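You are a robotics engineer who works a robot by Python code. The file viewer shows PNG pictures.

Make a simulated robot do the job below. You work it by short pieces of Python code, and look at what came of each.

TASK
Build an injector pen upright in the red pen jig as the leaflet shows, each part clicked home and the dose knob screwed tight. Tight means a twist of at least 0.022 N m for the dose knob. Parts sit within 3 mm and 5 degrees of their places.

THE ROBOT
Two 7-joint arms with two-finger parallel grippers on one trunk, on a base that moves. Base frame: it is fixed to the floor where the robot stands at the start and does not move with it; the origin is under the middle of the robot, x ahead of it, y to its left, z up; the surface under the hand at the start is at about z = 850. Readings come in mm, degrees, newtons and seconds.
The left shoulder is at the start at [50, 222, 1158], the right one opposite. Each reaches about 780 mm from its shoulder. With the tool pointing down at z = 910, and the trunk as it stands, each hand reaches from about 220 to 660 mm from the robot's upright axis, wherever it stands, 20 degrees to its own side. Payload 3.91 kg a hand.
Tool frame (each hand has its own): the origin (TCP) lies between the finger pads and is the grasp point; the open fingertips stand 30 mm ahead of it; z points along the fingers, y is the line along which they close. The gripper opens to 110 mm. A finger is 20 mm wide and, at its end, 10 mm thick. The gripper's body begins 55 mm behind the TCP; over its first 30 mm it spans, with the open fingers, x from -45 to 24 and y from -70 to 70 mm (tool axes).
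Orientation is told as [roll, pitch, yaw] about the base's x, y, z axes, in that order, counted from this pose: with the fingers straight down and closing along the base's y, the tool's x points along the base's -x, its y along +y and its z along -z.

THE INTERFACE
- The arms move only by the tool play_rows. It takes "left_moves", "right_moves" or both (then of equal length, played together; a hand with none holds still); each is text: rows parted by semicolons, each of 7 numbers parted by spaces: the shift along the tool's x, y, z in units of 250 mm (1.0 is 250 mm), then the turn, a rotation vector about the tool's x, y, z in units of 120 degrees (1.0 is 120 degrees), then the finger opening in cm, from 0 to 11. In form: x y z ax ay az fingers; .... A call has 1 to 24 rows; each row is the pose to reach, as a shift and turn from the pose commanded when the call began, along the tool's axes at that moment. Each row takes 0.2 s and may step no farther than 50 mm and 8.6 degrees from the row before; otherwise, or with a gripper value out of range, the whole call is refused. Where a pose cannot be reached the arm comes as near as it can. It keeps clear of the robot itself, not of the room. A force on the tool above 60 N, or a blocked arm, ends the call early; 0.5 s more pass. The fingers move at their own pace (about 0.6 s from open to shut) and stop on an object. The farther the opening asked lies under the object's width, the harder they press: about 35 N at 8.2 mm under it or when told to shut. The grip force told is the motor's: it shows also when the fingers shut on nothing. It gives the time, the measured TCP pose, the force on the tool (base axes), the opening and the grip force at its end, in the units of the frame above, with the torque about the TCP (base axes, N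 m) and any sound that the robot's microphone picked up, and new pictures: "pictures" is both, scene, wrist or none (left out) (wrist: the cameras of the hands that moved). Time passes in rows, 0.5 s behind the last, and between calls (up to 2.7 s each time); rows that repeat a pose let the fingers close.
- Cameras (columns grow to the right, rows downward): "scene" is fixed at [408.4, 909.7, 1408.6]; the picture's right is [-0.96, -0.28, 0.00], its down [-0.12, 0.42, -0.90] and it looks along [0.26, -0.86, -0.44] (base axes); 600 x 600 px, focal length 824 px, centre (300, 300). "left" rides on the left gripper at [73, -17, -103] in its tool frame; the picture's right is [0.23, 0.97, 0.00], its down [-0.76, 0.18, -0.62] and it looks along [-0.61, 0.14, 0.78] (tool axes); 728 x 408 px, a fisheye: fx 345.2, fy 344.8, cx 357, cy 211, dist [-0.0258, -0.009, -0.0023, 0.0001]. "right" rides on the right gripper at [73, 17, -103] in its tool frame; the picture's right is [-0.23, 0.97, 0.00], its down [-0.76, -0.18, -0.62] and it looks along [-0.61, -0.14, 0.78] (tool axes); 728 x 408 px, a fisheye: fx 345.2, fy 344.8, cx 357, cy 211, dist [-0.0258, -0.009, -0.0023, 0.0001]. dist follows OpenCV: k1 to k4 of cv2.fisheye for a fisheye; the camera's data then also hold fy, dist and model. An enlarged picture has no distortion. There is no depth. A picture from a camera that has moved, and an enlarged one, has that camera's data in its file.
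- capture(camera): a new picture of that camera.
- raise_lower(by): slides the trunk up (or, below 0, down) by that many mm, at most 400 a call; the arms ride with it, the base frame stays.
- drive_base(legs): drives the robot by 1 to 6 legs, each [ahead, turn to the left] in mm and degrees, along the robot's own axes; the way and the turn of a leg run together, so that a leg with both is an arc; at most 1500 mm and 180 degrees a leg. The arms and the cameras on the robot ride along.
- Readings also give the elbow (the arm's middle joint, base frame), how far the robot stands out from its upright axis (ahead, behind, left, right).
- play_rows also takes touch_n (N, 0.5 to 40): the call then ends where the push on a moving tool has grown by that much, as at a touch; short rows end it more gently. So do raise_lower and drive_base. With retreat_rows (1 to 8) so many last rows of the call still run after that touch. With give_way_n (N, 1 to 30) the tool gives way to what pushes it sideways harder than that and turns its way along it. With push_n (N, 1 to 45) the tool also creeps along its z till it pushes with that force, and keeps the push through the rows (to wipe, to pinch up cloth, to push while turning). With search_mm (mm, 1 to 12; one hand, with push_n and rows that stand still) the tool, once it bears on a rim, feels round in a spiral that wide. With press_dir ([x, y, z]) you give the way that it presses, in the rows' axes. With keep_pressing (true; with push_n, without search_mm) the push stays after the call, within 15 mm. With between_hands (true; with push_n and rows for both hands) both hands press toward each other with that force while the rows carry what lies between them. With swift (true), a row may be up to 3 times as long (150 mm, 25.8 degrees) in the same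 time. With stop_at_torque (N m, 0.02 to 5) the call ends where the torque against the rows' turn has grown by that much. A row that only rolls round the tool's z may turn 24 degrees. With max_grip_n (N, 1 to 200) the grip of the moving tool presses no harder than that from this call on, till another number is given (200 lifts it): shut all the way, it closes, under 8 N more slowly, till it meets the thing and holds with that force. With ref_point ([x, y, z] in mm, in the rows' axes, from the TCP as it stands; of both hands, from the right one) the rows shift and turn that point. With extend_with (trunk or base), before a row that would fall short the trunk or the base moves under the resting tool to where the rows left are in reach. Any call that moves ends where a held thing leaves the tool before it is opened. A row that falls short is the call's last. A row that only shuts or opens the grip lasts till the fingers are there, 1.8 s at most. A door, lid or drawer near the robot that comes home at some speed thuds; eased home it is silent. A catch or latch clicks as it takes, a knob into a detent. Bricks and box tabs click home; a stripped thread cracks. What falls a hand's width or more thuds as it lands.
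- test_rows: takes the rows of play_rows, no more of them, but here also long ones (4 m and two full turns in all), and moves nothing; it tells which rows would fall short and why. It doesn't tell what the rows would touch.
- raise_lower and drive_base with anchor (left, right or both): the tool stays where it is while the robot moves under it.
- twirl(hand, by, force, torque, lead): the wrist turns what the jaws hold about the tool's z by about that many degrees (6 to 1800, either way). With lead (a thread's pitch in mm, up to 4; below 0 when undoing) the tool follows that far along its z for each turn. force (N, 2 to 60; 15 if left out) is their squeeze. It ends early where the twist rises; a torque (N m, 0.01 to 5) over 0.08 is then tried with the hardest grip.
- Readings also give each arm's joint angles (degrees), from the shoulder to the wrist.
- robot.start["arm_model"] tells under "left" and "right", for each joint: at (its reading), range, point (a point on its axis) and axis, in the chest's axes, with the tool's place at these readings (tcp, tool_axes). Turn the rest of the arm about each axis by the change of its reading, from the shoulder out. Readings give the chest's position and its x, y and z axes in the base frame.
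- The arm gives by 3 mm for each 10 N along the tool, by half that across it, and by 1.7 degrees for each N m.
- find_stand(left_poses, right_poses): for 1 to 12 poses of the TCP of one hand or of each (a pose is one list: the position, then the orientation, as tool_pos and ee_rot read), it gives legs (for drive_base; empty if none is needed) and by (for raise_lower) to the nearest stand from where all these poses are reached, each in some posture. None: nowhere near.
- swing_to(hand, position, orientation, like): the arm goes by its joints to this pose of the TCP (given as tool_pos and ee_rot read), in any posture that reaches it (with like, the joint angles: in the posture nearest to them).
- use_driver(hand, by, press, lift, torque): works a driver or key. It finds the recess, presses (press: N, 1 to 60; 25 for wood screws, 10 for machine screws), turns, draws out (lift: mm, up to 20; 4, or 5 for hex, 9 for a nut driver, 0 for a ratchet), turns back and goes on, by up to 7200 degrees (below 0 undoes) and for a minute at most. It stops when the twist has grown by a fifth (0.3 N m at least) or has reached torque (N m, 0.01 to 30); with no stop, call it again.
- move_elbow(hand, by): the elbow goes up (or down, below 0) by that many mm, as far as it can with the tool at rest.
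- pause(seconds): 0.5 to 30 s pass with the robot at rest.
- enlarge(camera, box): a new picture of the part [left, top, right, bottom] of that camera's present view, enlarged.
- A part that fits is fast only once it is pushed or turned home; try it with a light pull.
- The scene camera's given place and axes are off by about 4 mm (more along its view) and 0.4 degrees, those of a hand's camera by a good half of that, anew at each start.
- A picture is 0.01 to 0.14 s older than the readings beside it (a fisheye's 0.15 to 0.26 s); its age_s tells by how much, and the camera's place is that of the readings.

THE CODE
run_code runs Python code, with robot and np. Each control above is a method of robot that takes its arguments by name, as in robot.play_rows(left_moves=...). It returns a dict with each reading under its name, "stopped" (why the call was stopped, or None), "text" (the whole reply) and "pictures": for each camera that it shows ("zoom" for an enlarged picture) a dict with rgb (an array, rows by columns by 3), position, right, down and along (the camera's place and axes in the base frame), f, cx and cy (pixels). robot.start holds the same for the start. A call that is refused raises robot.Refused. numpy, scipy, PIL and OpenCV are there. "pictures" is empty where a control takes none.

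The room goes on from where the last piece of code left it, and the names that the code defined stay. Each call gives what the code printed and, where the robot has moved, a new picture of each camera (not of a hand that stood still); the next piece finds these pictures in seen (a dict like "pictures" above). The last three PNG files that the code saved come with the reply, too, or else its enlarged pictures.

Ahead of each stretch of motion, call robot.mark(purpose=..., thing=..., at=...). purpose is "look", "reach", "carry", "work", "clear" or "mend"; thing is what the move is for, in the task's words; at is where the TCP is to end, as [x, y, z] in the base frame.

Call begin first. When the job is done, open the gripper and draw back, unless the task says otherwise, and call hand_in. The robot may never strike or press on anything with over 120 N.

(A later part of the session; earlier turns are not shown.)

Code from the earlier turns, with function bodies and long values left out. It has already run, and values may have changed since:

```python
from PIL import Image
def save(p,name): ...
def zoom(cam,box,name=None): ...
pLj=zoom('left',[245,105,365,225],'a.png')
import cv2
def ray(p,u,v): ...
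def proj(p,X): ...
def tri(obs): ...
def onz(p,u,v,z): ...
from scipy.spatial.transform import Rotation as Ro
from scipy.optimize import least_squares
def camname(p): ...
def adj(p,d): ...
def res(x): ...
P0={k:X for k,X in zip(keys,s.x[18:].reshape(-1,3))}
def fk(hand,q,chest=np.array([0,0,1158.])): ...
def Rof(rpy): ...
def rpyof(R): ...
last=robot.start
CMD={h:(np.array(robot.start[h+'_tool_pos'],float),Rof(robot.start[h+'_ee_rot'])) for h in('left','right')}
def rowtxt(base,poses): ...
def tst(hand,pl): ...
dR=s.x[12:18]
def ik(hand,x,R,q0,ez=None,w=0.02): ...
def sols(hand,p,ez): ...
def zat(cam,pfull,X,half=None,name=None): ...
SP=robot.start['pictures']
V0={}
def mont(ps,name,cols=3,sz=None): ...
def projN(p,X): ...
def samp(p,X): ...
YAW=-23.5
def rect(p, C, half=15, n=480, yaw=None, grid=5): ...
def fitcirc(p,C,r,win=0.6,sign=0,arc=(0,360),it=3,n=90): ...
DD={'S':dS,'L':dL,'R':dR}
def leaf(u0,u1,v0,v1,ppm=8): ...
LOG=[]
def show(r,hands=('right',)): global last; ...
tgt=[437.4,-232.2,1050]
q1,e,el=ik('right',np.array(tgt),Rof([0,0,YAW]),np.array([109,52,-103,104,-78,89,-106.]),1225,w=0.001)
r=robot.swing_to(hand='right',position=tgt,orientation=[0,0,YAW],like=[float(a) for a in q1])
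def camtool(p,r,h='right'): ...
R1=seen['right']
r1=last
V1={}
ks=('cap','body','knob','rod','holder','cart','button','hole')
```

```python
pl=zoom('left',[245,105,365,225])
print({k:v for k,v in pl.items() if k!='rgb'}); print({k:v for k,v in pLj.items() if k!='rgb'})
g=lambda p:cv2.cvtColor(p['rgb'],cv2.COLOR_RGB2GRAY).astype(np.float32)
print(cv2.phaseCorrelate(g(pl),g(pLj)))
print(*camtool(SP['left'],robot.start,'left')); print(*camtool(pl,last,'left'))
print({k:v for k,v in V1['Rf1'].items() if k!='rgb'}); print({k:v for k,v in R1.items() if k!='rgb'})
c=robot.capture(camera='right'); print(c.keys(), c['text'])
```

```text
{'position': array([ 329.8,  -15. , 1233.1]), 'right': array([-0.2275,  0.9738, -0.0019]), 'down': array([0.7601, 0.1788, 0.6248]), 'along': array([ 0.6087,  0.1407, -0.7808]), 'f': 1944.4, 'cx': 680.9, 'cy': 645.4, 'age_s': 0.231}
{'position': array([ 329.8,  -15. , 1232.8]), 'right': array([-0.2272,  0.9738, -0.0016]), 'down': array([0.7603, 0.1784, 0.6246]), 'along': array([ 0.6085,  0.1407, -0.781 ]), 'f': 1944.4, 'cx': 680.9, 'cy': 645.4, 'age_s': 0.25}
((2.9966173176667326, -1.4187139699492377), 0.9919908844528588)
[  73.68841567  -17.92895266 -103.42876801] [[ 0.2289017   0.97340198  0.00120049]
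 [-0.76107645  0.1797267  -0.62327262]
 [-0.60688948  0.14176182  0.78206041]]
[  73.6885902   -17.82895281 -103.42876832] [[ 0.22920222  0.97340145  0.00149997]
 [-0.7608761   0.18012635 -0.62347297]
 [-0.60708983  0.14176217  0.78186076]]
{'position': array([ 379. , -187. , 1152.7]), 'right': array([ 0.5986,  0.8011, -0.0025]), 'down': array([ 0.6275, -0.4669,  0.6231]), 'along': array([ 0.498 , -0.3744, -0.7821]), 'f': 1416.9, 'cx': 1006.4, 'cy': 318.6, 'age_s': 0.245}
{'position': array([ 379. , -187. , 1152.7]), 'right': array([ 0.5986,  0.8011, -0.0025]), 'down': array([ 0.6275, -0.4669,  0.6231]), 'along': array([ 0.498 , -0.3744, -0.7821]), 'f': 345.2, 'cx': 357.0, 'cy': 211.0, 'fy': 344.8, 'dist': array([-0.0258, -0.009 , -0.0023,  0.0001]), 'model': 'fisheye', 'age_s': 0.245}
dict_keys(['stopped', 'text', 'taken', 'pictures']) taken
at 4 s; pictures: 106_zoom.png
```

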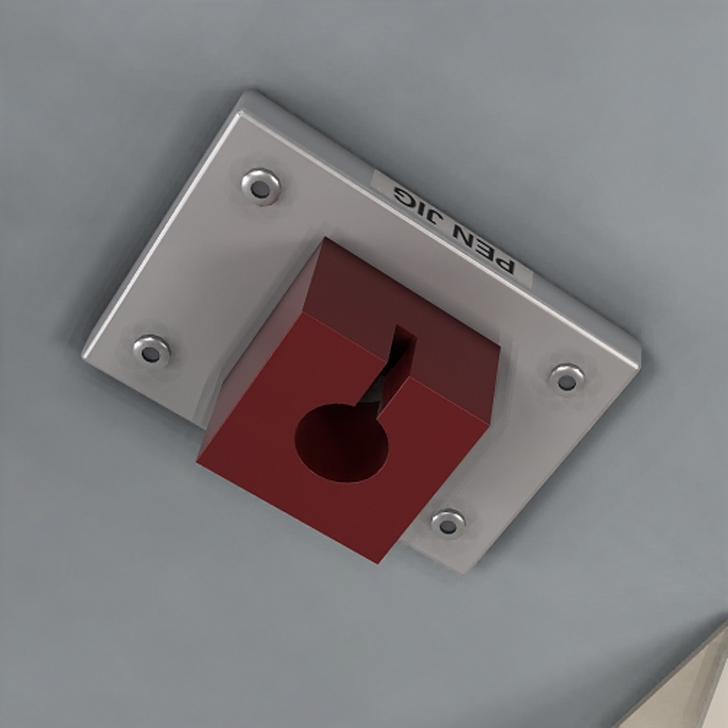

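```python
A=np.array([[-0.2278,0.9737,0],[-0.7619,-0.1782,-0.6226],[-0.6063,-0.1418,0.7825]]); u_,_,vt=np.linalg.svd(A); A0=u_@vt
C0=np.array([73.,17.,-103.])
def intool(p,d=None):
    q=dict(p); q['position']=C0.copy(); q['right'],q['down'],q['along']=A0
    return adj(q,MOUNT if d is None else d)
MOUNT=np.zeros(6)
def draw(p,lines,im=None,col=(0,255,0)):
    im=np.ascontiguousarray(p['rgb'].copy()) if im is None else im
    for L in lines:
        uv=projN(p,np.array(L,float))-0.5
        cv2.polylines(im,[np.round(uv*16).astype(np.int32)],False,col,1,cv2.LINE_AA,4)
    return im
def fing(w):
    return [[[10,s*w/2,-40],[10,s*w/2,30],[-10,s*w/2,30],[-10,s*w/2,-40]] for s in(1,-1)]
V1['Rf1z']=zoom('right',[205,150,275,220]); V1['Rf2z']=zoom('right',[460,100,530,170])
mont([draw(intool(V1[k]),fing(109.8)) for k in('Rf1','Rf2','Rf1z','Rf2z')],'a.png',2)
```

```text
at 4 s; pictures: a.png
```

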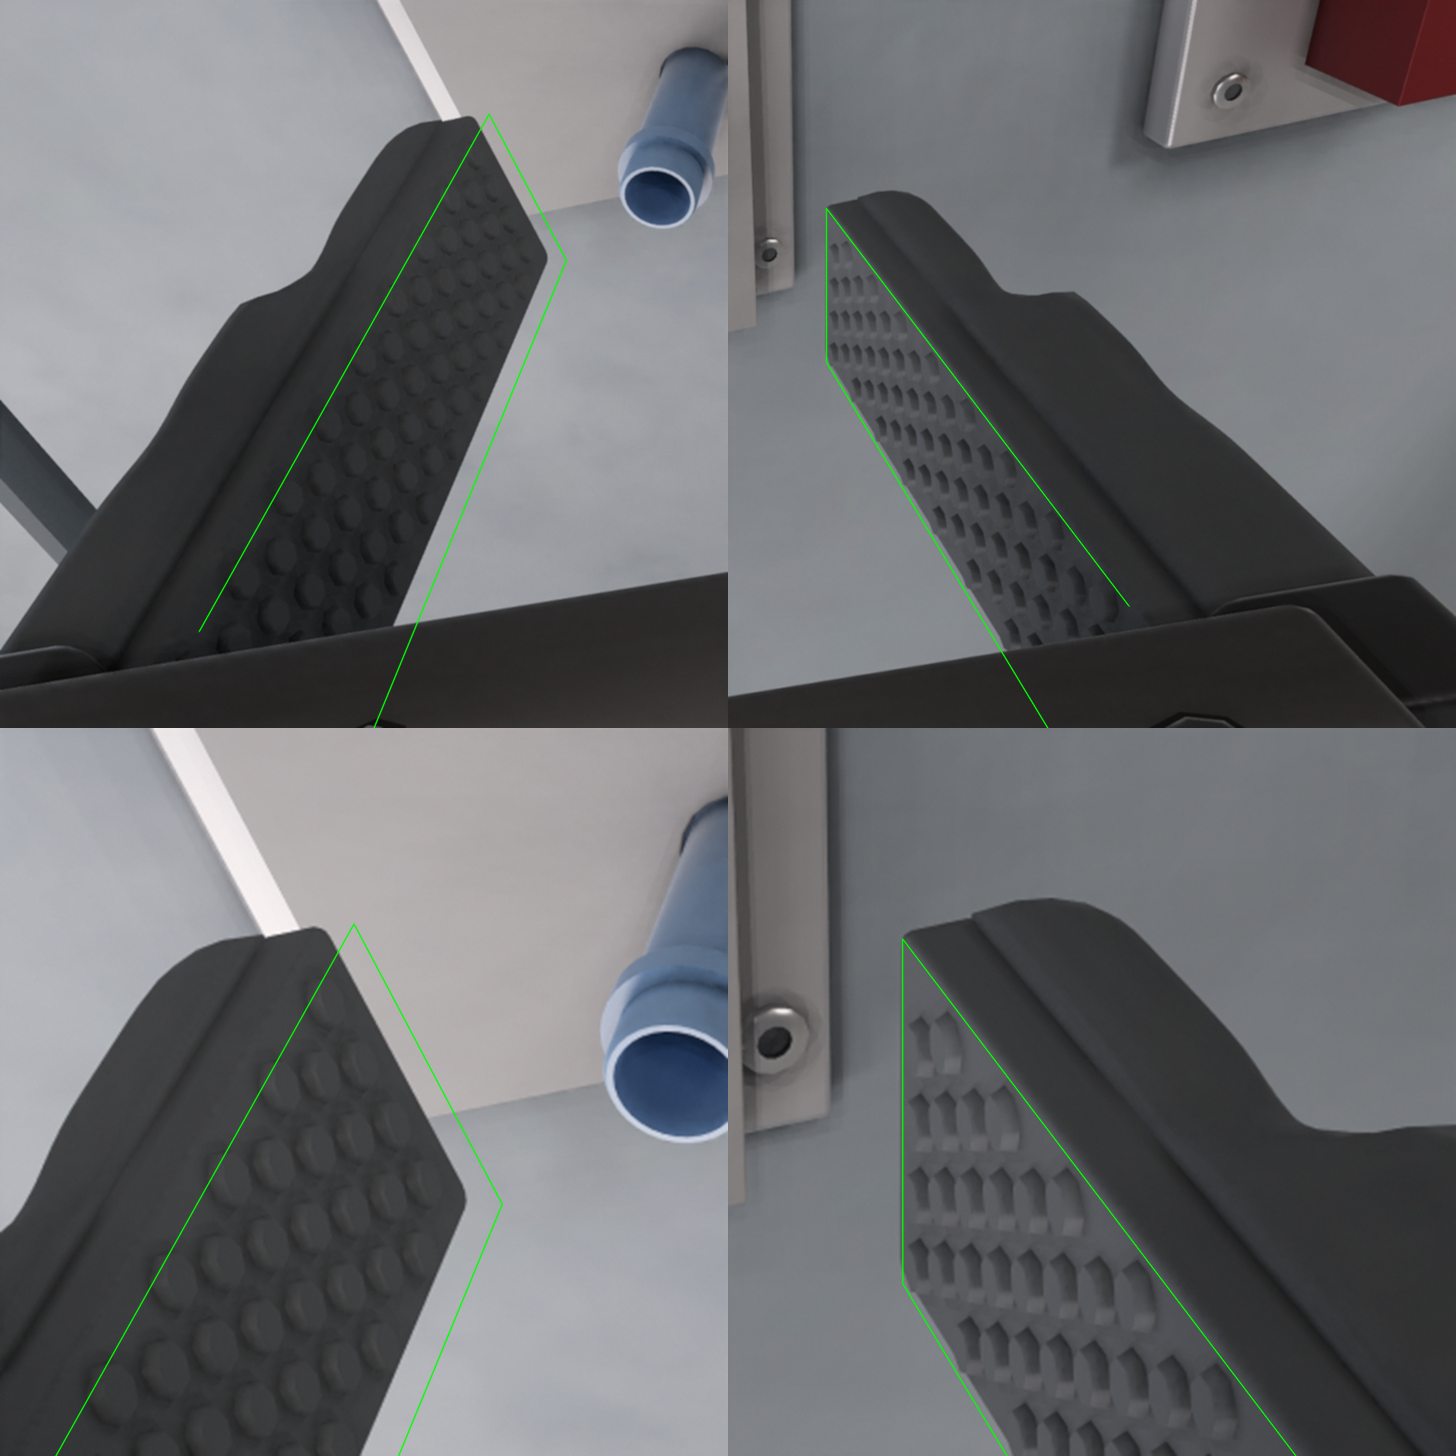

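```python
RAD={'cap':[(9.25,-1),(8.25,1)],'body':[(9.25,-1),(6.9,1)],'knob':[(4.8,1)],'holder':[(7.05,-1),(6.25,1)],'hole':[(9.6,1)],'cart':[(5.75,0)],'rod':[(2.6,-1)],'button':[(6.6,-1)]}
ex=np.array([np.cos(np.radians(YAW)),np.sin(np.radians(YAW)),0]); ey=np.array([-ex[1],ex[0],0]); ez=np.array([0,0,1.])
def fitpart(p,k,C,win=0.45):
    # coarse search then fine fit; returns the centre on plane C[2], radii
    a=np.radians(np.arange(0,360,6)); U=np.stack([np.cos(a),np.sin(a),0*a],-1); best=None
    G=np.array([[i,j,0] for i in np.arange(-5,5.01,.2) for j in np.arange(-5,5.01,.2)])
    sc=np.zeros(len(G))
    for r,sg in RAD[k]:
        I1=samp(p,np.array(C)+G[:,None]+U[None]*(r+.25)); I0=samp(p,np.array(C)+G[:,None]+U[None]*(r-.25))
        d=np.linalg.norm(I1-I0,axis=-1) if sg==0 else (sg*(I1-I0).sum(-1))
        sc+=np.clip(d,-25,25).mean(1)
    C=np.array(C)+G[sc.argmax()]
    out=[fitcirc(p,C,r,win,sg) for r,sg in RAD[k]]
    return np.mean([o[0] for o in out],0),[round(o[1],2) for o in out],[round(o[2],3) for o in out]
OBS=[]  # (view,key,picture,uv)
for vn,V,c in(('S',V0,'S'),('L',V0,'L'),('R0',V0,'R'),('R1',V1,'R')):
    for k in ks:
        if (c,k) not in V: continue
        p=adj(V[c,k],DD[c]); C,rr,ee=fitpart(p,k,P0[k]); print(vn,k,(C-P0[k]).round(2)[:2],rr,ee)
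        OBS.append((vn,k,V[c,k],proj(p,C)))
```

```text
S cap [-0.1   0.06] [np.float64(9.28), np.float64(8.33)] [np.float64(0.037), np.float64(0.046)]
S body [-0.    0.45] [np.float64(9.28), np.float64(6.93)] [np.float64(0.048), np.float64(0.037)]
S knob [-0.35  0.17] [np.float64(4.86)] [np.float64(0.033)]
S rod [-0.03 -0.18] [np.float64(2.6)] [np.float64(0.043)]
S holder [-0.2  -0.08] [np.float64(7.08), np.float64(6.34)] [np.float64(0.062), np.float64(0.044)]
S cart [-0.26 -0.51] [np.float64(5.82)] [np.float64(0.052)]
S button [-0.21  2.65] [np.float64(6.99)] [np.float64(0.094)]
S hole [-0.12  0.22] [np.float64(9.73)] [np.float64(0.032)]
L cap [ 0.32 -0.03] [np.float64(9.27), np.float64(8.34)] [np.float64(0.025), np.float64(0.024)]
L body [ 0.11 -0.02] [np.float64(9.26), np.float64(6.94)] [np.float64(0.023), np.float64(0.02)]
L knob [0.1  0.07] [np.float64(4.87)] [np.float64(0.018)]
L rod [ 0.18 -0.13] [np.float64(2.6)] [np.float64(0.034)]
L holder [0.18 0.02] [np.float64(7.09), np.float64(6.36)] [np.float64(0.037), np.float64(0.024)]
L cart [0.28 0.  ] [np.float64(5.79)] [np.float64(0.027)]
L button [0.22 0.  ] [np.float64(6.49)] [np.float64(0.03)]
L hole [0.03 0.14] [np.float64(9.56)] [np.float64(0.034)]
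R0 cap [ 0.29 -0.26] [np.float64(9.3), np.float64(8.3)] [np.float64(0.029), np.float64(0.029)]
R0 body [ 0.06 -0.27] [np.float64(9.29), np.float64(6.91)] [np.float64(0.028), np.float64(0.042)]
R0 knob [-0.05  0.06] [np.float64(4.83)] [np.float64(0.025)]
R0 rod [-0.03 -0.17] [np.float64(3.0)] [np.float64(0.132)]
R0 holder [ 0.55 -0.11] [np.float64(7.14), np.float64(6.33)] [np.float64(0.067), np.float64(0.025)]
R0 cart [0.56 0.08] [np.float64(5.78)] [np.float64(0.037)]
R0 button [-3.53  0.83] [np.float64(6.9)] [np.float64(0.059)]
R1 cap [ 1.45 -2.49] [np.float64(9.33), np.float64(8.29)] [np.float64(0.021), np.float64(0.047)]
R1 body [ 1.56 -2.73] [np.float64(9.33), np.float64(6.95)] [np.float64(0.032), np.float64(0.036)]
R1 knob [ 1.45 -2.76] [np.float64(4.77)] [np.float64(0.049)]
R1 rod [ 1.63 -3.12] [np.float64(2.67)] [np.float64(0.032)]
R1 holder [ 1.42 -3.86] [np.float64(7.23), np.float64(6.47)] [np.float64(0.048), np.float64(0.033)]
R1 cart [ 1.14 -2.49] [np.float64(5.85)] [np.float64(0.036)]
R1 button [ 0.61 -3.82] [np.float64(6.57)] [np.float64(0.024)]
R1 hole [ 0.21 -4.78] [np.float64(9.32)] [np.float64(0.065)]
at 4 s; pictures: none, as the robot has not moved
```

```python
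OBS=[o for o in OBS if (o[0],o[1]) not in(('S','button'),('R0','button'),('R0','rod'))]
def tool_from_cam(p):
    Rc=np.array([p['right'],p['down'],p['along']]).T; u_,_,vt=np.linalg.svd(Rc); Rc=u_@vt
    R=Rc@A0; return np.array(p['position'])-R@C0, R
def camat(p,x,R,d=None):
    q=intool(p,d); q['position']=x+R@q['position']
    for k in('right','down','along'): q[k]=R@q[k]
    return q
VIEWS={'R0':(SP['right'],robot.start),'R1':(R1,r1)}
FOBS=[(V1['Rf1z'],[10,-54.9,30],(324,197)),(V1['Rf1z'],[-10,-54.9,30],(468,472)),(V1['Rf2z'],[10,54.9,30],(175,205)),(V1['Rf2z'],[-10,54.9,30],(175,555))]
def BA(verbose=True,sp=0.7,sa=0.08):
    vs=list(VIEWS); keys=sorted({o[1] for o in OBS}); nv=len(vs)
    base={}
    for v in vs:
        p,r=VIEWS[v]; xc,Rc=tool_from_cam(p); xr,Rr=np.array(r['right_tool_pos']),Rof(r['right_ee_rot'])
        base[v]=((xc+xr)/2, Ro.from_matrix(np.array([Rc,Rr])).mean().as_matrix(),xc,Rc,xr,Rr)
    def unpack(x):
        D={'S':x[0:6],'L':x[6:12]}; m=x[12:18]; fo=x[18:21]
        TP={v:(base[v][0]+x[21+6*i:24+6*i], Ro.from_rotvec(np.radians(x[24+6*i:27+6*i])).as_matrix()@base[v][1]) for i,v in enumerate(vs)}
        return D,m,fo,TP,x[21+6*nv:].reshape(-1,3)
    def res(x):
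        D,m,fo,TP,X=unpack(x); r=[]
        for vn,k,p,uv in OBS:
            q=adj(p,D[vn]) if vn in D else camat(p,*TP[vn],m)
            Xi=X[keys.index(k)]; dist=np.linalg.norm(Xi-q['position'])
            r+=list((proj(q,Xi)-uv)/p['f']*dist/(0.12 if vn=='S' else 0.07))
        for p,Xf,uv in FOBS:
            Xf=np.array(Xf,float); Xf=Xf+[np.sign(Xf[0])*fo[0],np.sign(Xf[1])*fo[1],fo[2]]
            r+=list((proj(intool(p,m),Xf)-uv)/p['f']*150/0.12)
        r+=list(x[0:3]/3.5)+list(x[3:6]/0.3)+list(x[6:9]/1.8)+list(x[9:12]/0.2)+list(m[:3]/1.5)+list(m[3:]/0.17)+list(fo/[0.3,0.3,0.5])
        for i in range(nv): r+=list(x[21+6*i:24+6*i]/sp)+list(x[24+6*i:27+6*i]/sa)
        return np.array(r)
    s_=least_squares(res,np.r_[np.zeros(21+6*nv),np.array([P0[k] for k in keys]).ravel()])
    D,m,fo,TP,X=unpack(s_.x); sd=np.sqrt(np.diag(np.linalg.inv(s_.jac.T@s_.jac)))
    if verbose:
        print('cost',round(s_.cost,1),'n',len(s_.fun),'S',D['S'].round(2),'L',D['L'].round(2)); print('mount',m.round(2),sd[12:18].round(2),'finger',fo.round(2))
        for v in vs: print(v,TP[v][0].round(2),rpyof(TP[v][1]).round(2),'cam',base[v][2].round(1),rpyof(base[v][3]).round(2),'read',base[v][4],rpyof(base[v][5]).round(2))
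        for i,k in enumerate(keys): print(k,X[i].round(2),sd[21+6*nv+3*i:24+6*nv+3*i].round(2))
        print('worst',[(OBS[i//2][:2] if i//2<len(OBS) else i,round(s_.fun[i],1)) for i in np.argsort(-np.abs(s_.fun))[:5]])
    return D,m,TP,dict(zip(keys,X))
D,MOUNT,TP,P=BA()
```

```text
cost 48.4 n 97 S [-0.02  0.68 -7.39 -0.52 -0.01 -0.16] L [ 3.74  2.51 -1.94 -0.09  0.15  0.07]
mount [-1.19 -0.33  0.25 -0.28  0.18 -0.26] [0.41 0.31 0.69 0.09 0.11 0.06] finger [-0.12  0.47 -0.32]
R0 [ 265.72 -306.   1151.38] [-0.22 -0.12 -0.2 ] cam [ 266.  -305.4 1150.9] [ 0.03  0.   -0.01] read [ 263.8 -304.6 1150.6] [-0.1  0.  -0.1]
R1 [ 437.2  -231.31 1049.83] [  0.16   0.17 -23.47] cam [ 439.  -232.  1049.7] [ -0.14   0.   -23.6 ] read [ 438.2 -231.8 1050. ] [ -0.1   0.  -23.6]
body [ 504.98 -230.67  921.69] [0.83 0.61 1.13]
button [ 394.89 -332.88  880.34] [0.75 0.71 1.25]
cap [ 439.04 -231.88  913.72] [0.74 0.59 1.12]
cart [ 416.99 -282.21  920.05] [0.72 0.6  1.12]
holder [ 460.98 -331.5   920.2 ] [0.79 0.66 1.16]
hole [559.51 -31.25 892.45] [0.95 0.82 1.17]
knob [ 461.01 -181.7   884.58] [0.79 0.62 1.16]
rod [ 483.05 -281.34  919.81] [0.81 0.63 1.15]
worst [(np.int64(94), np.float64(4.1)), (np.int64(88), np.float64(-2.3)), (np.int64(66), np.float64(-2.1)), (np.int64(70), np.float64(2.1)), (np.int64(91), np.float64(-2.0))]
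at 4 s; pictures: none, as the robot has not moved
```

```python
from scipy.spatial.transform import Slerp
GRIP={'left':110.,'right':110.}
def ease(n):
    t=np.arange(1,n+1)/n; return 0.35*t+0.65*(t*t*(3-2*t))
def line(h,x,R=None,g=None,n=6,start=None,lin=False):
    x0,Ra=CMD[h] if start is None else start[:2]; g0=GRIP[h] if start is None else start[2]
    R=Ra if R is None else R; g=g0 if g is None else g
    sl=Slerp([0,1],Ro.from_matrix(np.array([Ra,R])))
    S=np.arange(1,n+1)/n if lin else ease(n)
    return [(x0+(np.array(x,float)-x0)*t,sl(min(t,1)).as_matrix(),g0+(g-g0)*min(1,1.5*t)) for t in S]
def play(right=None,left=None,**kw):
    a={}
    if right: a['right_moves']=rowtxt(CMD['right'],right)
    if left: a['left_moves']=rowtxt(CMD['left'],left)
    r=robot.play_rows(**a,**kw)
    for h,ps in(('right',right),('left',left)):
        if ps:
            GRIP[h]=ps[-1][2]
            if r['stopped'] or kw.get('push_n') or kw.get('give_way_n'): CMD[h]=(np.array(r[h+'_tool_pos'],float),ps[-1][1])
            else: CMD[h]=(np.array(ps[-1][0],float),ps[-1][1])
    show(r,[h for h,ps in(('right',right),('left',left)) if ps]); return r
RW=Rof([0,0,YAW])
Lp=line('left',[350,150,1050],Rof([0,-35,-42]),n=10)
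Rp=line('right',[439.3,-232.2,955],RW,34,n=10)
print(robot.test_rows(left_moves=rowtxt(CMD['left'],Lp),right_moves=rowtxt(CMD['right'],Rp))['text'])
print(tst('right',[[439,-232,925,0,0,YAW],[439,-232,980,0,0,YAW],[500,-130,980,0,0,YAW],[559.5,-31,980,0,0,YAW],[559.5,-31,928,0,0,YAW],[559.5,-31,1090,0,0,YAW]]))
```

```text
every row is in reach
every row is in reach
at 4 s; pictures: scene
```

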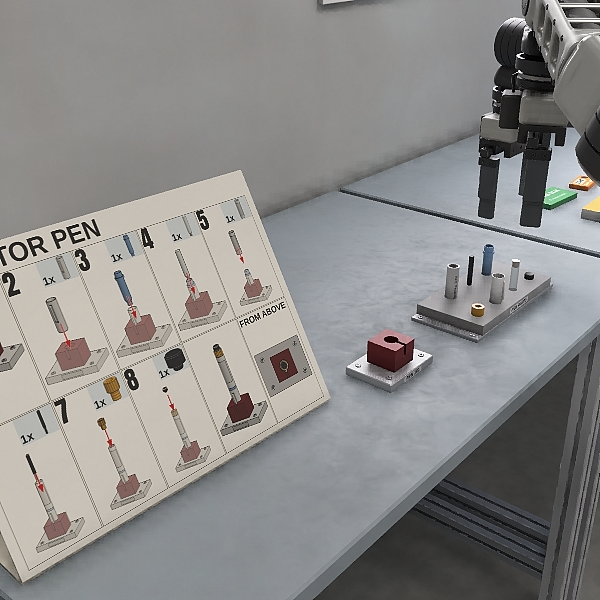

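```python
robot.mark(purpose='reach',thing='pen cap',at=[439.3,-232.2,924])
r=play(right=Rp,left=Lp)
def grab(tag,parts,r=None,half=45):
    r=r or last
    full=robot.capture(camera='right')['pictures']['right']; VIEWS[tag]=(full,r)
    x,R=tool_from_cam(full); q=camat(full,x,R); V={}
    for k in parts:
        V[k]=zat('right',q,P[k],half); pz=camat(V[k],x,R)
        C,rr,ee=fitpart(pz,k,P[k]); OBS.append((tag,k,V[k],proj(pz,C)))
        print(tag,k,'in tool',(R.T@(C-x)).round(2),'d',(C-P[k]).round(2)[:2],np.array(rr),np.array(ee))
    return V
V2=grab('R2',['cap','cart','knob','rod','body','button'])
V2['f']=zoom('right',[280,80,450,250],'a.png')
```

```text
t 6.6 stopped: None
right [439.9, -232.6, 955.6] [-0.2, 0.1, -23.6] F [-0.6, -0.1, -0.4] M [0.03, 0.04, 0.03] grip 34.3 0.1 q [98.4, 51.6, -103.8, 104.5, -86.7, 82.0, -104.4]
left [349.4, 149.7, 1050.4] [0.4, -35.0, -42.3] F [0.0, -0.1, 0.1] M [0.02, 0.01, -0.01] grip 110.1 0.0 q [90.6, 69.1, -78.0, 143.4, -99.7, 68.0, -144.5]
  | left joints allow a turn about the tool's z of: [20.0, -310.0]
  | right joints allow a turn about the tool's z of: [280.0, -60.0]
R2 cap in tool [ 2.38  0.53 41.26] d [-0.38  1.62] [9.17 8.21] [0.018 0.038]
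R2 cart in tool [  2.46 -53.62  35.1 ] d [-0.03  2.36] [5.71] [0.012]
R2 knob in tool [ 2.2  55.32 70.24] d [-0.35  1.52] [4.82] [0.021]
R2 rod in tool [-56.7  -26.57  35.2 ] d [-1.04  2.63] [2.57] [0.018]
R2 body in tool [-61.53  23.49  33.17] d [ 1.46 -4.07] [9.26 6.85] [0.198 0.119]
R2 button in tool [   3.13 -106.61   74.97] d [0.2  4.63] [6.78] [0.087]
at 7 s; pictures: scene, right, left, a.png
```

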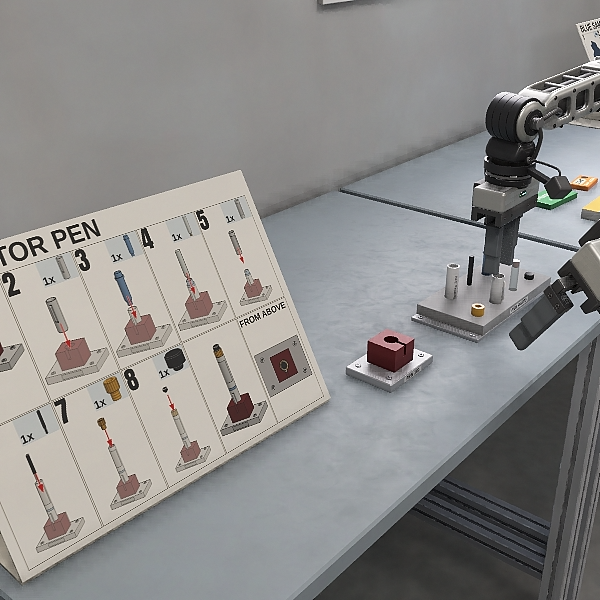

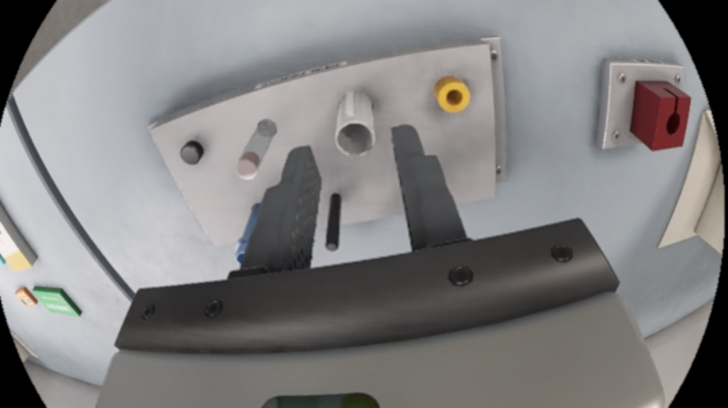

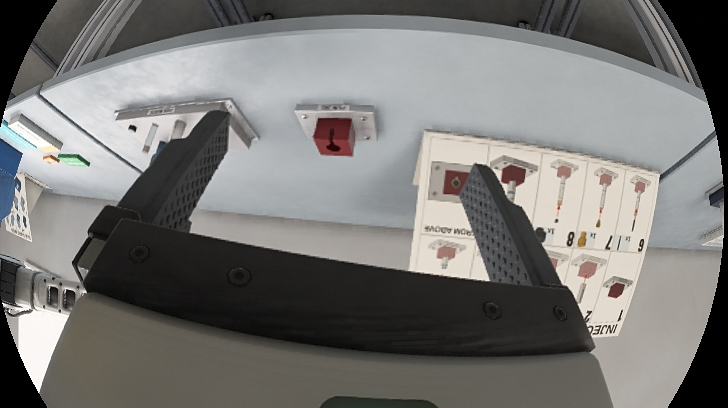

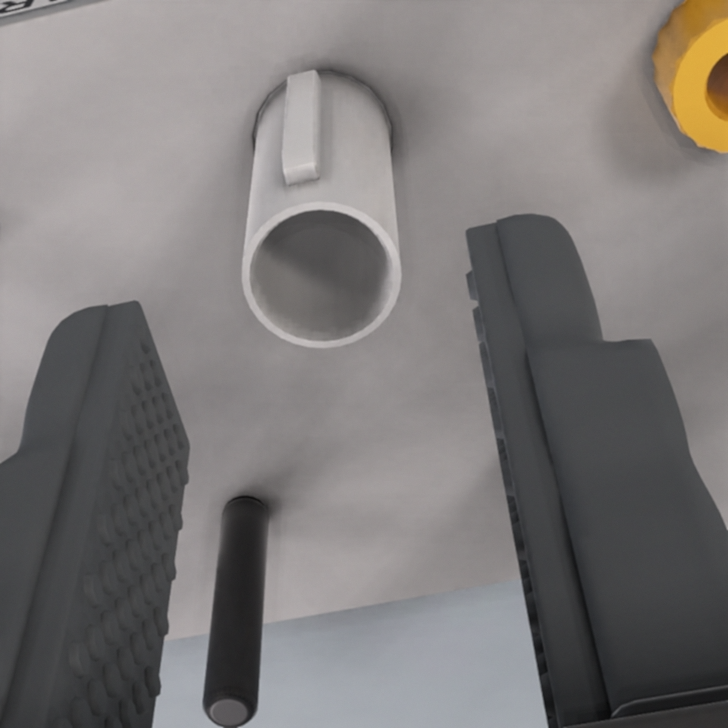

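```python
OBS=[o for o in OBS if (o[0],o[1]) not in(('R2','body'),('R2','button'))]
V2['f1']=zoom('right',[280,130,340,190]); V2['f2']=zoom('right',[370,110,430,170])
w=34.3+0.94
V2['S']=zoom('scene',[460,225,540,305])
mont([draw(intool(V2[k]),fing(w)) for k in('f1','f2')]+[V2['S']],'a.png',3)
D,MOUNT,TP,P=BA(sp=0.8,sa=0.15)
x,R=TP['R2']; print('cap in tool',R.T@(P['cap']-x))
```

```text
cost 35.1 n 111 S [-0.49  1.19 -5.03 -0.39 -0.05 -0.14] L [ 3.32  2.03 -1.7   0.09  0.08  0.14]
mount [-1.07 -0.1   0.6  -0.2   0.09 -0.24] [0.42 0.33 0.69 0.1  0.11 0.07] finger [-0.12  0.41 -0.3 ]
R0 [ 265.17 -305.59 1151.04] [-0.16 -0.12 -0.22] cam [ 266.  -305.4 1150.9] [ 0.03  0.   -0.01] read [ 263.8 -304.6 1150.6] [-0.1  0.  -0.1]
R1 [ 437.38 -231.59 1049.49] [  0.46   0.34 -23.38] cam [ 439.  -232.  1049.7] [ -0.14   0.   -23.6 ] read [ 438.2 -231.8 1050. ] [ -0.1   0.  -23.6]
R2 [ 440.62 -232.29  955.98] [ -0.37  -0.07 -23.66] cam [ 440.7 -231.6  955. ] [ -0.17   0.05 -23.56] read [ 439.9 -232.6  955.6] [ -0.2   0.1 -23.6]
body [ 505.46 -230.39  920.87] [0.73 0.56 1.02]
button [ 395.31 -332.64  879.15] [0.67 0.68 1.13]
cap [ 439.4  -231.62  912.85] [0.65 0.54 1.01]
cart [ 417.35 -282.01  919.08] [0.63 0.56 1.01]
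holder [ 461.48 -331.37  919.09] [0.7  0.63 1.05]
hole [559.96 -30.44 892.24] [0.86 0.73 1.08]
knob [ 461.44 -181.29  883.75] [0.69 0.56 1.05]
rod [ 483.52 -281.13  918.83] [0.71 0.59 1.03]
worst [(np.int64(102), np.float64(4.4)), (np.int64(78), np.float64(1.8)), (np.int64(71), np.float64(-1.7)), (np.int64(99), np.float64(-1.5)), (np.int64(67), np.float64(1.5))]
cap in tool [ 1.4397022   0.40022621 43.12080838]
at 7 s; pictures: none, as the robot has not moved
```

```python
import inspect
LOOSE={'R1':6}
src_fix=True
def BA(verbose=True,sp=0.6,sa=0.08):
    vs=list(VIEWS); keys=sorted({o[1] for o in OBS}); nv=len(vs)
    base={}
    for v in vs:
        p,r=VIEWS[v]; xc,Rc=tool_from_cam(p); xr,Rr=np.array(r['right_tool_pos']),Rof(r['right_ee_rot'])
        base[v]=((xc+xr)/2, Ro.from_matrix(np.array([Rc,Rr])).mean().as_matrix(),xc,Rc,xr,Rr)
    def unpack(x):
        D={'S':x[0:6],'L':x[6:12]}; m=x[12:18]; fo=x[18:21]
        TP={v:(base[v][0]+x[21+6*i:24+6*i], Ro.from_rotvec(np.radians(x[24+6*i:27+6*i])).as_matrix()@base[v][1]) for i,v in enumerate(vs)}
        return D,m,fo,TP,x[21+6*nv:].reshape(-1,3)
    def res(x):
        D,m,fo,TP,X=unpack(x); r=[]
        for vn,k,p,uv in OBS:
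            q=adj(p,D[vn]) if vn in D else camat(p,*TP[vn],m)
            Xi=X[keys.index(k)]; dist=np.linalg.norm(Xi-q['position'])
            r+=list((proj(q,Xi)-uv)/p['f']*dist/(0.12 if vn=='S' else 0.07))
        for p,Xf,uv in FOBS:
            Xf=np.array(Xf,float); Xf=Xf+[np.sign(Xf[0])*fo[0],np.sign(Xf[1])*fo[1],fo[2]]
            r+=list((proj(intool(p,m),Xf)-uv)/p['f']*150/0.12)
        r+=list(x[0:3]/3.5)+list(x[3:6]/0.3)+list(x[6:9]/1.8)+list(x[9:12]/0.2)+list(m[:3]/1.5)+list(m[3:]/0.17)+list((fo-[0,.4,0])/[0.3,0.3,0.5])
        for i,v in enumerate(vs): r+=list(x[21+6*i:24+6*i]/sp/LOOSE.get(v,1))+list(x[24+6*i:27+6*i]/sa/LOOSE.get(v,1))
        return np.array(r)
    s_=least_squares(res,np.r_[np.zeros(21+6*nv),np.array([P[k] for k in keys]).ravel()])
    D,m,fo,TP,X=unpack(s_.x); sd=np.sqrt(np.diag(np.linalg.inv(s_.jac.T@s_.jac)))
    if verbose:
        print('cost',round(s_.cost,1),'n',len(s_.fun),'S',D['S'].round(2),'L',D['L'].round(2)); print('mount',m.round(2),sd[12:18].round(2),'finger',fo.round(2))
        for v in vs: print(v,TP[v][0].round(2),rpyof(TP[v][1]).round(2),'cam',base[v][2].round(1),rpyof(base[v][3]).round(2),'read',base[v][4],rpyof(base[v][5]).round(2))
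        for i,k in enumerate(keys): print(k,X[i].round(2),sd[21+6*nv+3*i:24+6*nv+3*i].round(2))
        print('worst',[(OBS[i//2][:2] if i//2<len(OBS) else int(i),float(round(s_.fun[i],1))) for i in np.argsort(-np.abs(s_.fun))[:5]])
    return D,m,TP,dict(zip(keys,X))
D,MOUNT,TP,P=BA()
x,R=TP['R2']; print('cap in tool',R.T@(P['cap']-x))
pz=zoom('right',[280,80,450,250]); print(cv2.phaseCorrelate(g(pz),g(V2['f'])))
mont([draw(intool(V2[k]),fing(w)) for k in('f1','f2')],'d.png',2); save(V2['S'],'e.png')
```

```text
cost 17.0 n 111 S [-1.82  0.64 -3.62 -0.31 -0.06 -0.1 ] L [ 2.25  1.81 -1.18  0.21  0.06  0.2 ]
mount [-0.56  0.57  0.37 -0.02 -0.02 -0.14] [0.41 0.33 0.69 0.1  0.11 0.07] finger [-0.08  0.65 -0.21]
R0 [ 264.86 -305.24 1150.66] [ 0.01 -0.01 -0.11] cam [ 266.  -305.4 1150.9] [ 0.03  0.   -0.01] read [ 263.8 -304.6 1150.6] [-0.1  0.  -0.1]
R1 [ 436.99 -231.84 1049.12] [  0.78   0.54 -23.22] cam [ 439.  -232.  1049.7] [ -0.14   0.   -23.6 ] read [ 438.2 -231.8 1050. ] [ -0.1   0.  -23.6]
R2 [ 440.19 -232.06  955.64] [ -0.22   0.06 -23.56] cam [ 440.7 -231.6  955. ] [ -0.17   0.05 -23.56] read [ 439.9 -232.6  955.6] [ -0.2   0.1 -23.6]
body [ 504.76 -229.82  921.  ] [0.7  0.52 0.97]
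button [ 394.72 -331.96  879.2 ] [0.63 0.61 1.06]
cap [ 438.7  -231.07  913.  ] [0.62 0.5  0.95]
cart [ 416.7  -281.46  919.17] [0.61 0.51 0.95]
holder [ 460.86 -330.77  919.09] [0.67 0.56 0.99]
hole [559.08 -29.72 892.76] [0.83 0.7  1.04]
knob [ 460.72 -180.72  883.91] [0.67 0.53 0.99]
rod [ 482.86 -280.54  918.9 ] [0.68 0.54 0.98]
worst [(102, 2.2), (71, -1.6), (66, 1.5), (67, 1.3), (78, 1.3)]
cap in tool [ 1.71640286  0.47010707 42.63998063]
((0.503169762418338, 0.49633512463248053), 1.0033318186573157)
at 7 s; pictures: d.png, e.png
```

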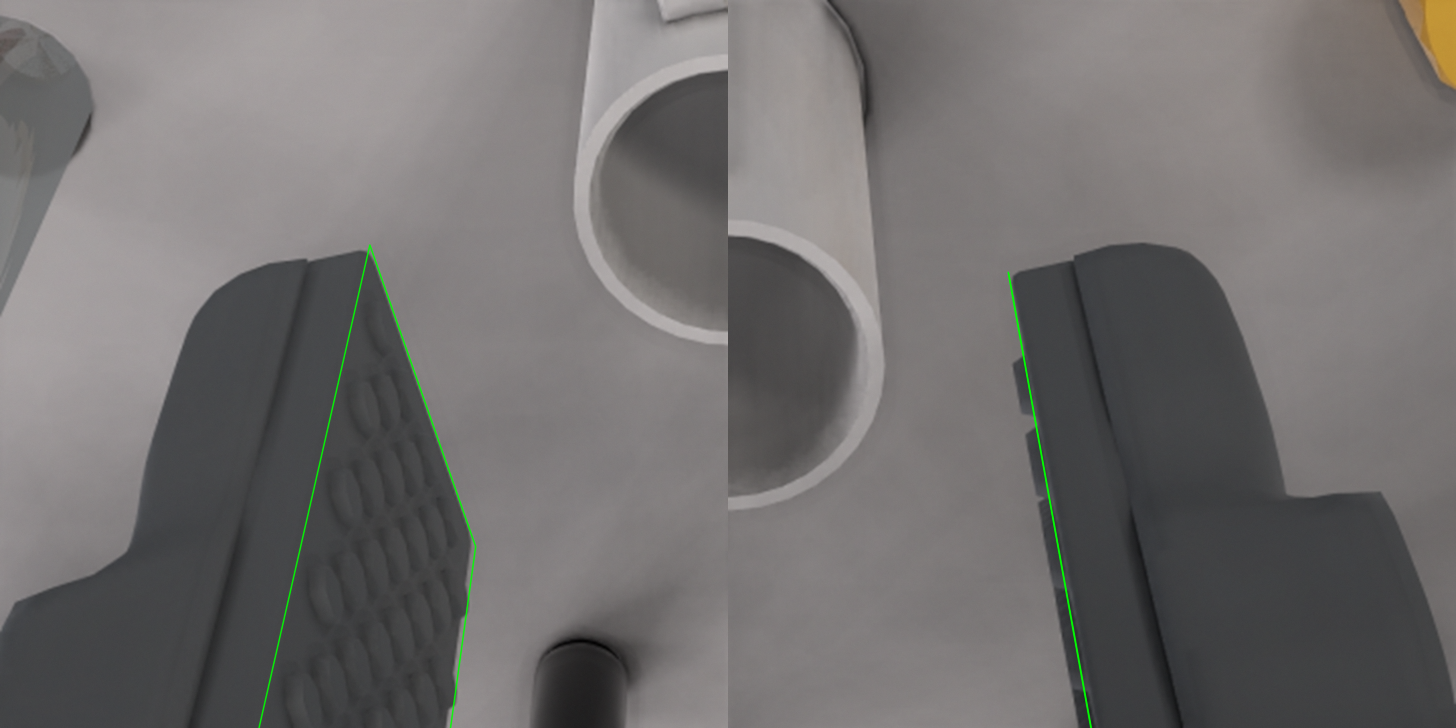

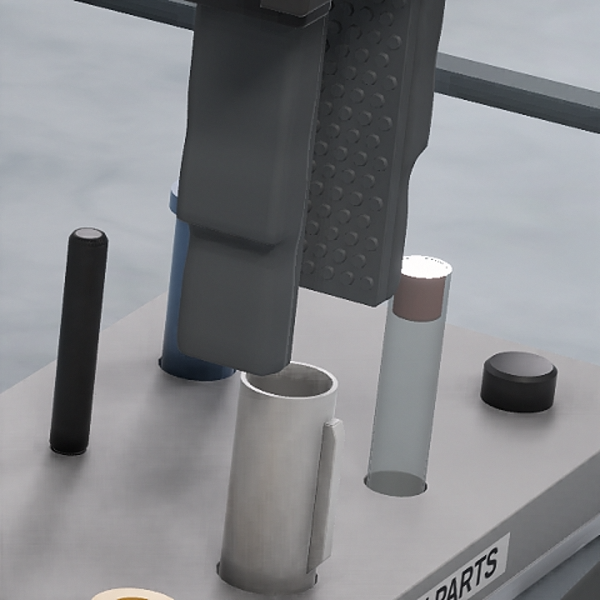

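```python
def ease(n):
    t=np.arange(1,n+1)/n; return 1-(1-t)**3*(1+3*t)   # soft start, very soft end
print(np.diff(np.r_[0,ease(5)]).round(3),np.diff(np.r_[0,ease(8)]).round(3))
tg=CMD['right'][0]+(P['cap']-TP['R2'][0])+[0,0,10.5]; print(tg)
rows=line('right',tg,RW,28,n=5); rows.append((tg,RW,12.5))
robot.mark(purpose='reach',thing='pen cap',at=[float(a) for a in tg])
r=play(right=rows)
V3={'f':zoom('right',[300,90,430,220],'a.png')}; r3=r
V3['S']=zoom('scene',[460,235,540,315],'b.png')
```

```text
[0.181 0.344 0.296 0.152 0.027] [0.079 0.183 0.219 0.206 0.161 0.101 0.044 0.007]
[ 437.8088784  -231.21377086  922.86036004]
t 8.4 stopped: None
right [438.2, -230.1, 923.0] [0.0, -0.2, -23.6] F [0.5, -0.1, -0.9] M [0.0, 0.0, -0.01] grip 17.7 21.0 q [94.6, 51.3, -105.2, 104.4, -90.2, 78.0, -103.7]
  | right joints allow a turn about the tool's z of: [270.0, -60.0]
at 8 s; pictures: scene, right, a.png, b.png
```

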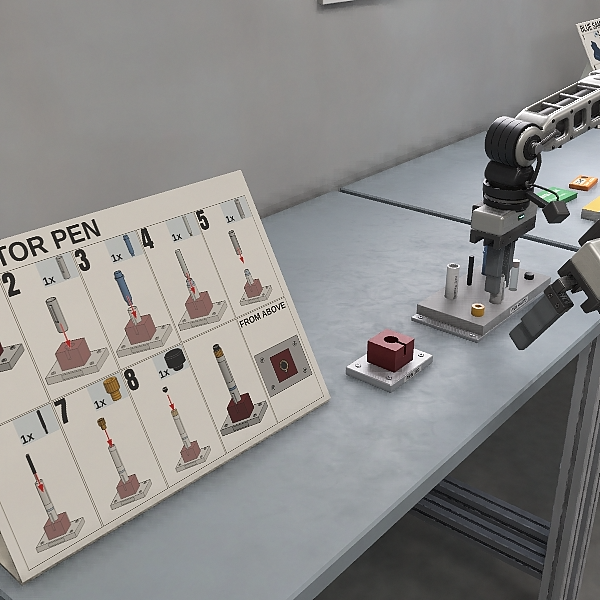

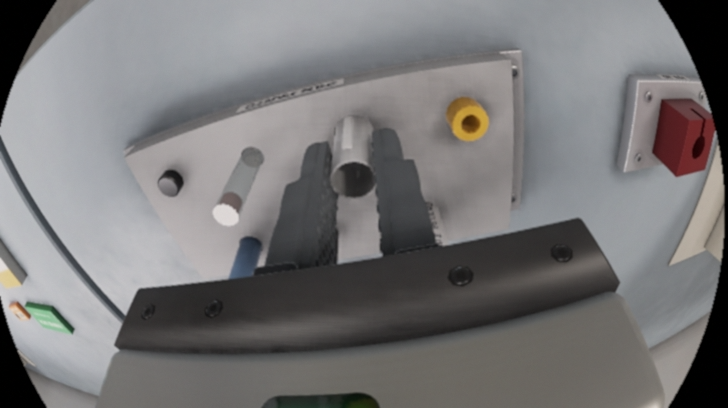

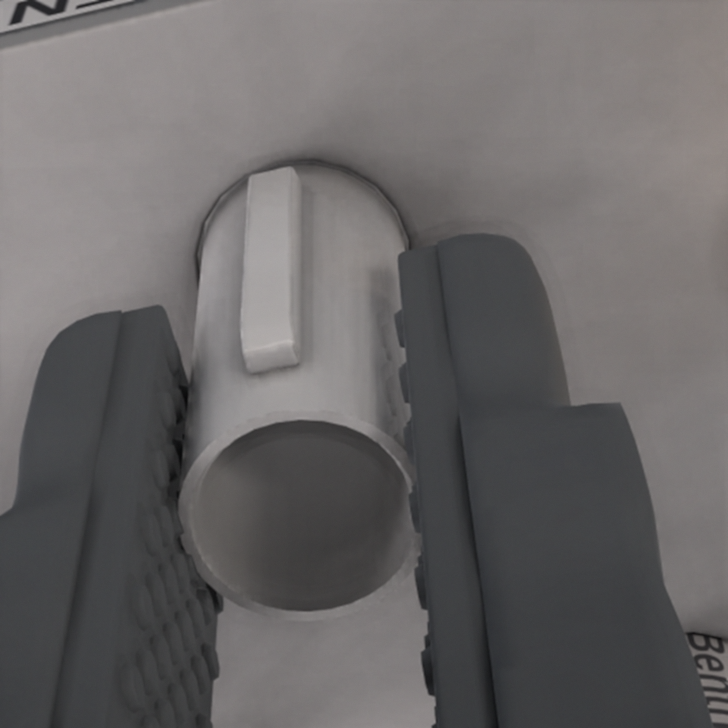

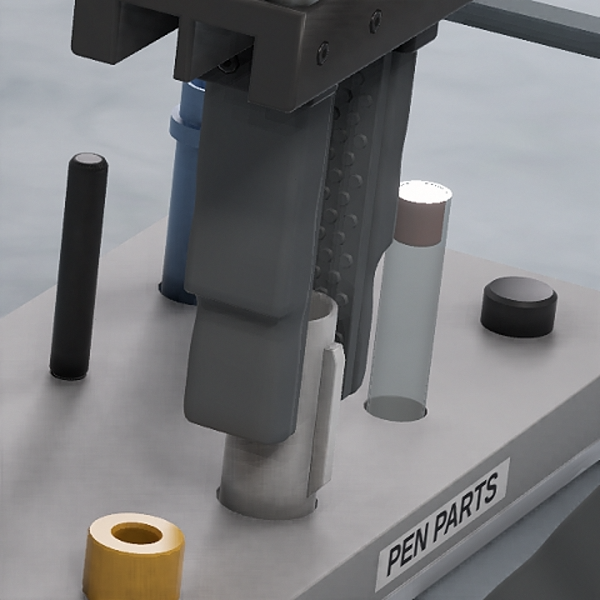

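```python
_=grab('R3',['cart','knob','button'])
pt=intool(V3['f'])
for z in(9,10,11):
    C,rr,e=fitcirc(pt,[0,0,z],8.3,0.9,1); print(z,C.round(2),round(rr,2),round(e,3))
D,MOUNT,TP,P=BA()
def arc(h,x1,up,down,ztop,n,g=None,R=None,start=None):
    # straight up by 'up', a smooth bow at about ztop, straight down by 'down' to x1
    x0,Ra=CMD[h] if start is None else start[:2]; g0=GRIP[h] if start is None else start[2]
    R=Ra if R is None else R; g=g0 if g is None else g; x1=np.array(x1,float)
    a=x0+[0,0,up]; d=x1+[0,0,down]
    b=np.r_[a[:2],max(ztop,a[2]+3)]; c=np.r_[d[:2],max(ztop,d[2]+3)]
    t=np.linspace(0,1,200)[:,None]
    pts=np.vstack([np.linspace(x0,a,30)[:-1],(1-t)**3*a+3*t*(1-t)**2*b+3*t*t*(1-t)*c+t**3*d,np.linspace(d,x1,30)[1:]])
    dd=np.diff(pts,axis=0); L=np.r_[0,np.cumsum(np.sqrt(dd[:,0]**2+dd[:,1]**2+(1.8*dd[:,2])**2)+1e-9)]
    tt=np.arange(1,n+1)/n; S=0.5*ease(n)+0.5*(tt**3*(10-15*tt+6*tt*tt))
    sl=Slerp([0,1],Ro.from_matrix(np.array([Ra,R])))
    return [(np.array([np.interp(s_*L[-1],L,pts[:,i]) for i in range(3)]),sl(min(s_,1)).as_matrix(),g0+(g-g0)*min(1,1.5*s_)) for s_ in S]
def pr(rows): print(np.array([np.r_[x,g_] for x,_,g_ in rows]).round(1))
rows=arc('right',[P['hole'][0],P['hole'][1],966],24,3,990,13); pr(rows)
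```

```text
R3 cart in tool [  0.63 -55.1    2.84] d [1.27 0.93] [5.8] [0.012]
R3 knob in tool [ 0.84 54.85 38.12] d [1.23 0.96] [4.87] [0.015]
R3 button in tool [   1.61 -108.86   42.81] d [0.98 2.5 ] [6.67] [0.107]
9 [0.7  0.01 9.  ] 8.34 0.045
10 [ 0.06 -0.15 10.  ] 8.41 0.043
11 [-0.58 -0.31 11.  ] 8.48 0.045
cost 43.2 n 123 S [-0.79  1.14 -1.13 -0.21 -0.04 -0.14] L [ 2.02  0.85 -0.26  0.44  0.02  0.23]
mount [-0.35  0.77  0.87  0.05 -0.17 -0.12] [0.4  0.28 0.68 0.08 0.1  0.06] finger [-0.09  0.57 -0.14]
R0 [ 264.74 -304.92 1150.42] [ 0.1   0.06 -0.12] cam [ 266.  -305.4 1150.9] [ 0.03  0.   -0.01] read [ 263.8 -304.6 1150.6] [-0.1  0.  -0.1]
R1 [ 437.03 -231.99 1049.31] [  1.03   0.7  -23.2 ] cam [ 439.  -232.  1049.7] [ -0.14   0.   -23.6 ] read [ 438.2 -231.8 1050. ] [ -0.1   0.  -23.6]
R2 [ 440.28 -231.75  955.77] [ -0.16   0.11 -23.56] cam [ 440.7 -231.6  955. ] [ -0.17   0.05 -23.56] read [ 439.9 -232.6  955.6] [ -0.2   0.1 -23.6]
R3 [ 439.43 -230.74  922.43] [ -0.19  -0.39 -23.57] cam [ 440.6 -230.3  922. ] [  0.    -0.25 -23.61] read [ 438.2 -230.1  923. ] [  0.   -0.2 -23.6]
body [ 505.   -229.6   920.89] [0.58 0.43 0.86]
button [ 394.97 -331.9   878.32] [0.51 0.53 0.93]
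cap [ 438.89 -230.81  912.9 ] [0.51 0.41 0.85]
cart [ 416.88 -281.16  919.07] [0.49 0.42 0.84]
holder [ 461.06 -330.46  918.77] [0.54 0.48 0.87]
hole [559.56 -29.22 893.01] [0.71 0.58 0.94]
knob [ 460.99 -180.44  883.75] [0.54 0.42 0.88]
rod [ 483.08 -280.31  918.69] [0.56 0.45 0.87]
worst [(('R3', 'cart'), -3.5), (120, -3.0), (108, 2.8), (('R3', 'button'), 2.5), (87, 2.2)]
[[ 437.8 -231.2  926.1   12.5]
 [ 437.8 -231.2  935.6   12.5]
 [ 438.1 -230.7  950.7   12.5]
 [ 448.5 -213.5  966.3   12.5]
 [ 467.4 -182.2  975.8   12.5]
 [ 488.8 -146.6  980.8   12.5]
 [ 510.1 -111.3  982.7   12.5]
 [ 529.2  -79.6  982.1   12.5]
 [ 544.7  -53.9  979.5   12.5]
 [ 555.3  -36.3  975.2   12.5]
 [ 559.5  -29.3  969.7   12.5]
 [ 559.6  -29.2  966.5   12.5]
 [ 559.6  -29.2  966.    12.5]]
at 8 s; pictures: 132_zoom.png, 133_zoom.png, 134_zoom.png
```

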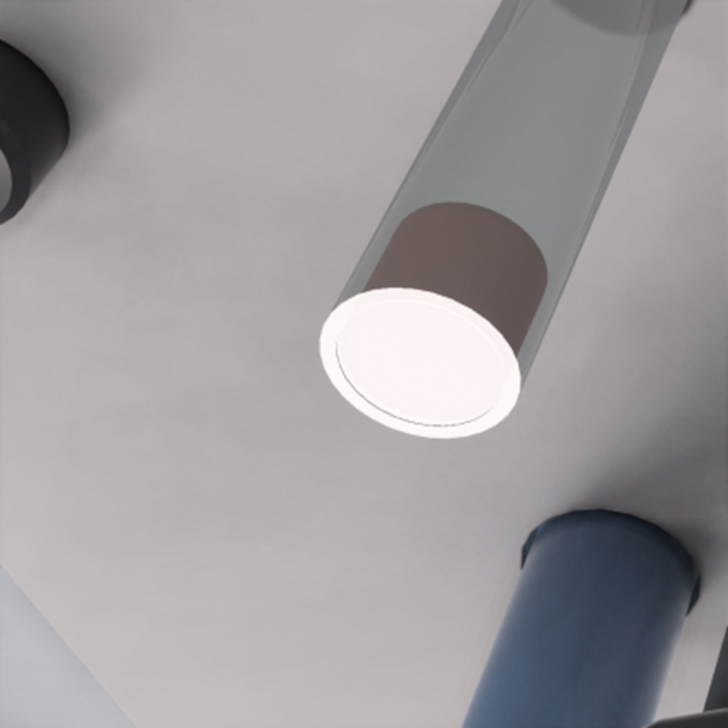

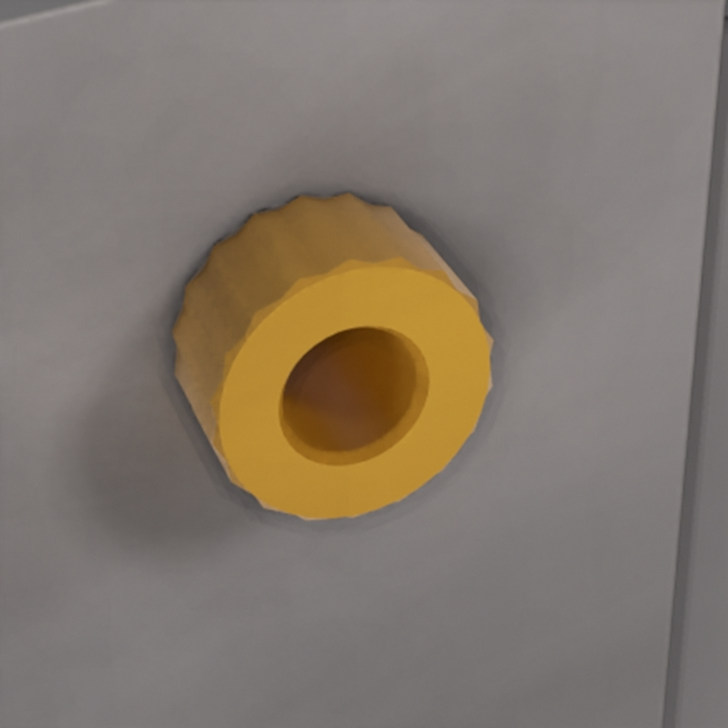

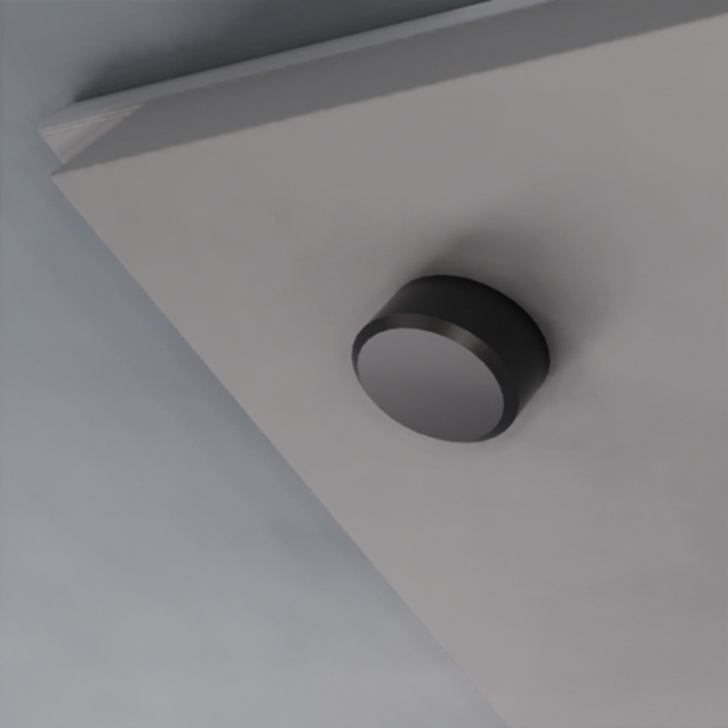

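```python
OBS=[o for o in OBS if (o[0],o[1]) not in(('R3','button'),)]
rows=arc('right',[559.2,-29.6,968],26,3,990,13)
robot.mark(purpose='carry',thing='pen cap',at=[559.2,-29.6,929])
r=play(right=rows); r4=r
V4={'R':zoom('right',[300,60,420,180],'a.png')}
V4['S']=zoom('scene',[350,285,430,365],'b.png')
V4['L']=zoom('left',[295,105,375,185]); Image.fromarray(V4['L']['rgb'][::-1,::-1]).save('c.png')
V4['full']=robot.capture(camera='right')['pictures']['right']
```

```text
t 11.2 stopped: None
right [557.9, -28.7, 967.2] [0.0, -0.2, -23.6] F [-0.1, -0.5, 0.0] M [0.02, 0.03, 0.01] grip 17.7 20.9 q [94.1, 4.7, -99.6, 52.6, -81.3, 85.1, -109.2]
  | right joints allow a turn about the tool's z of: [290.0, -60.0]
at 11 s; pictures: scene, right, a.png, b.png, c.png
```

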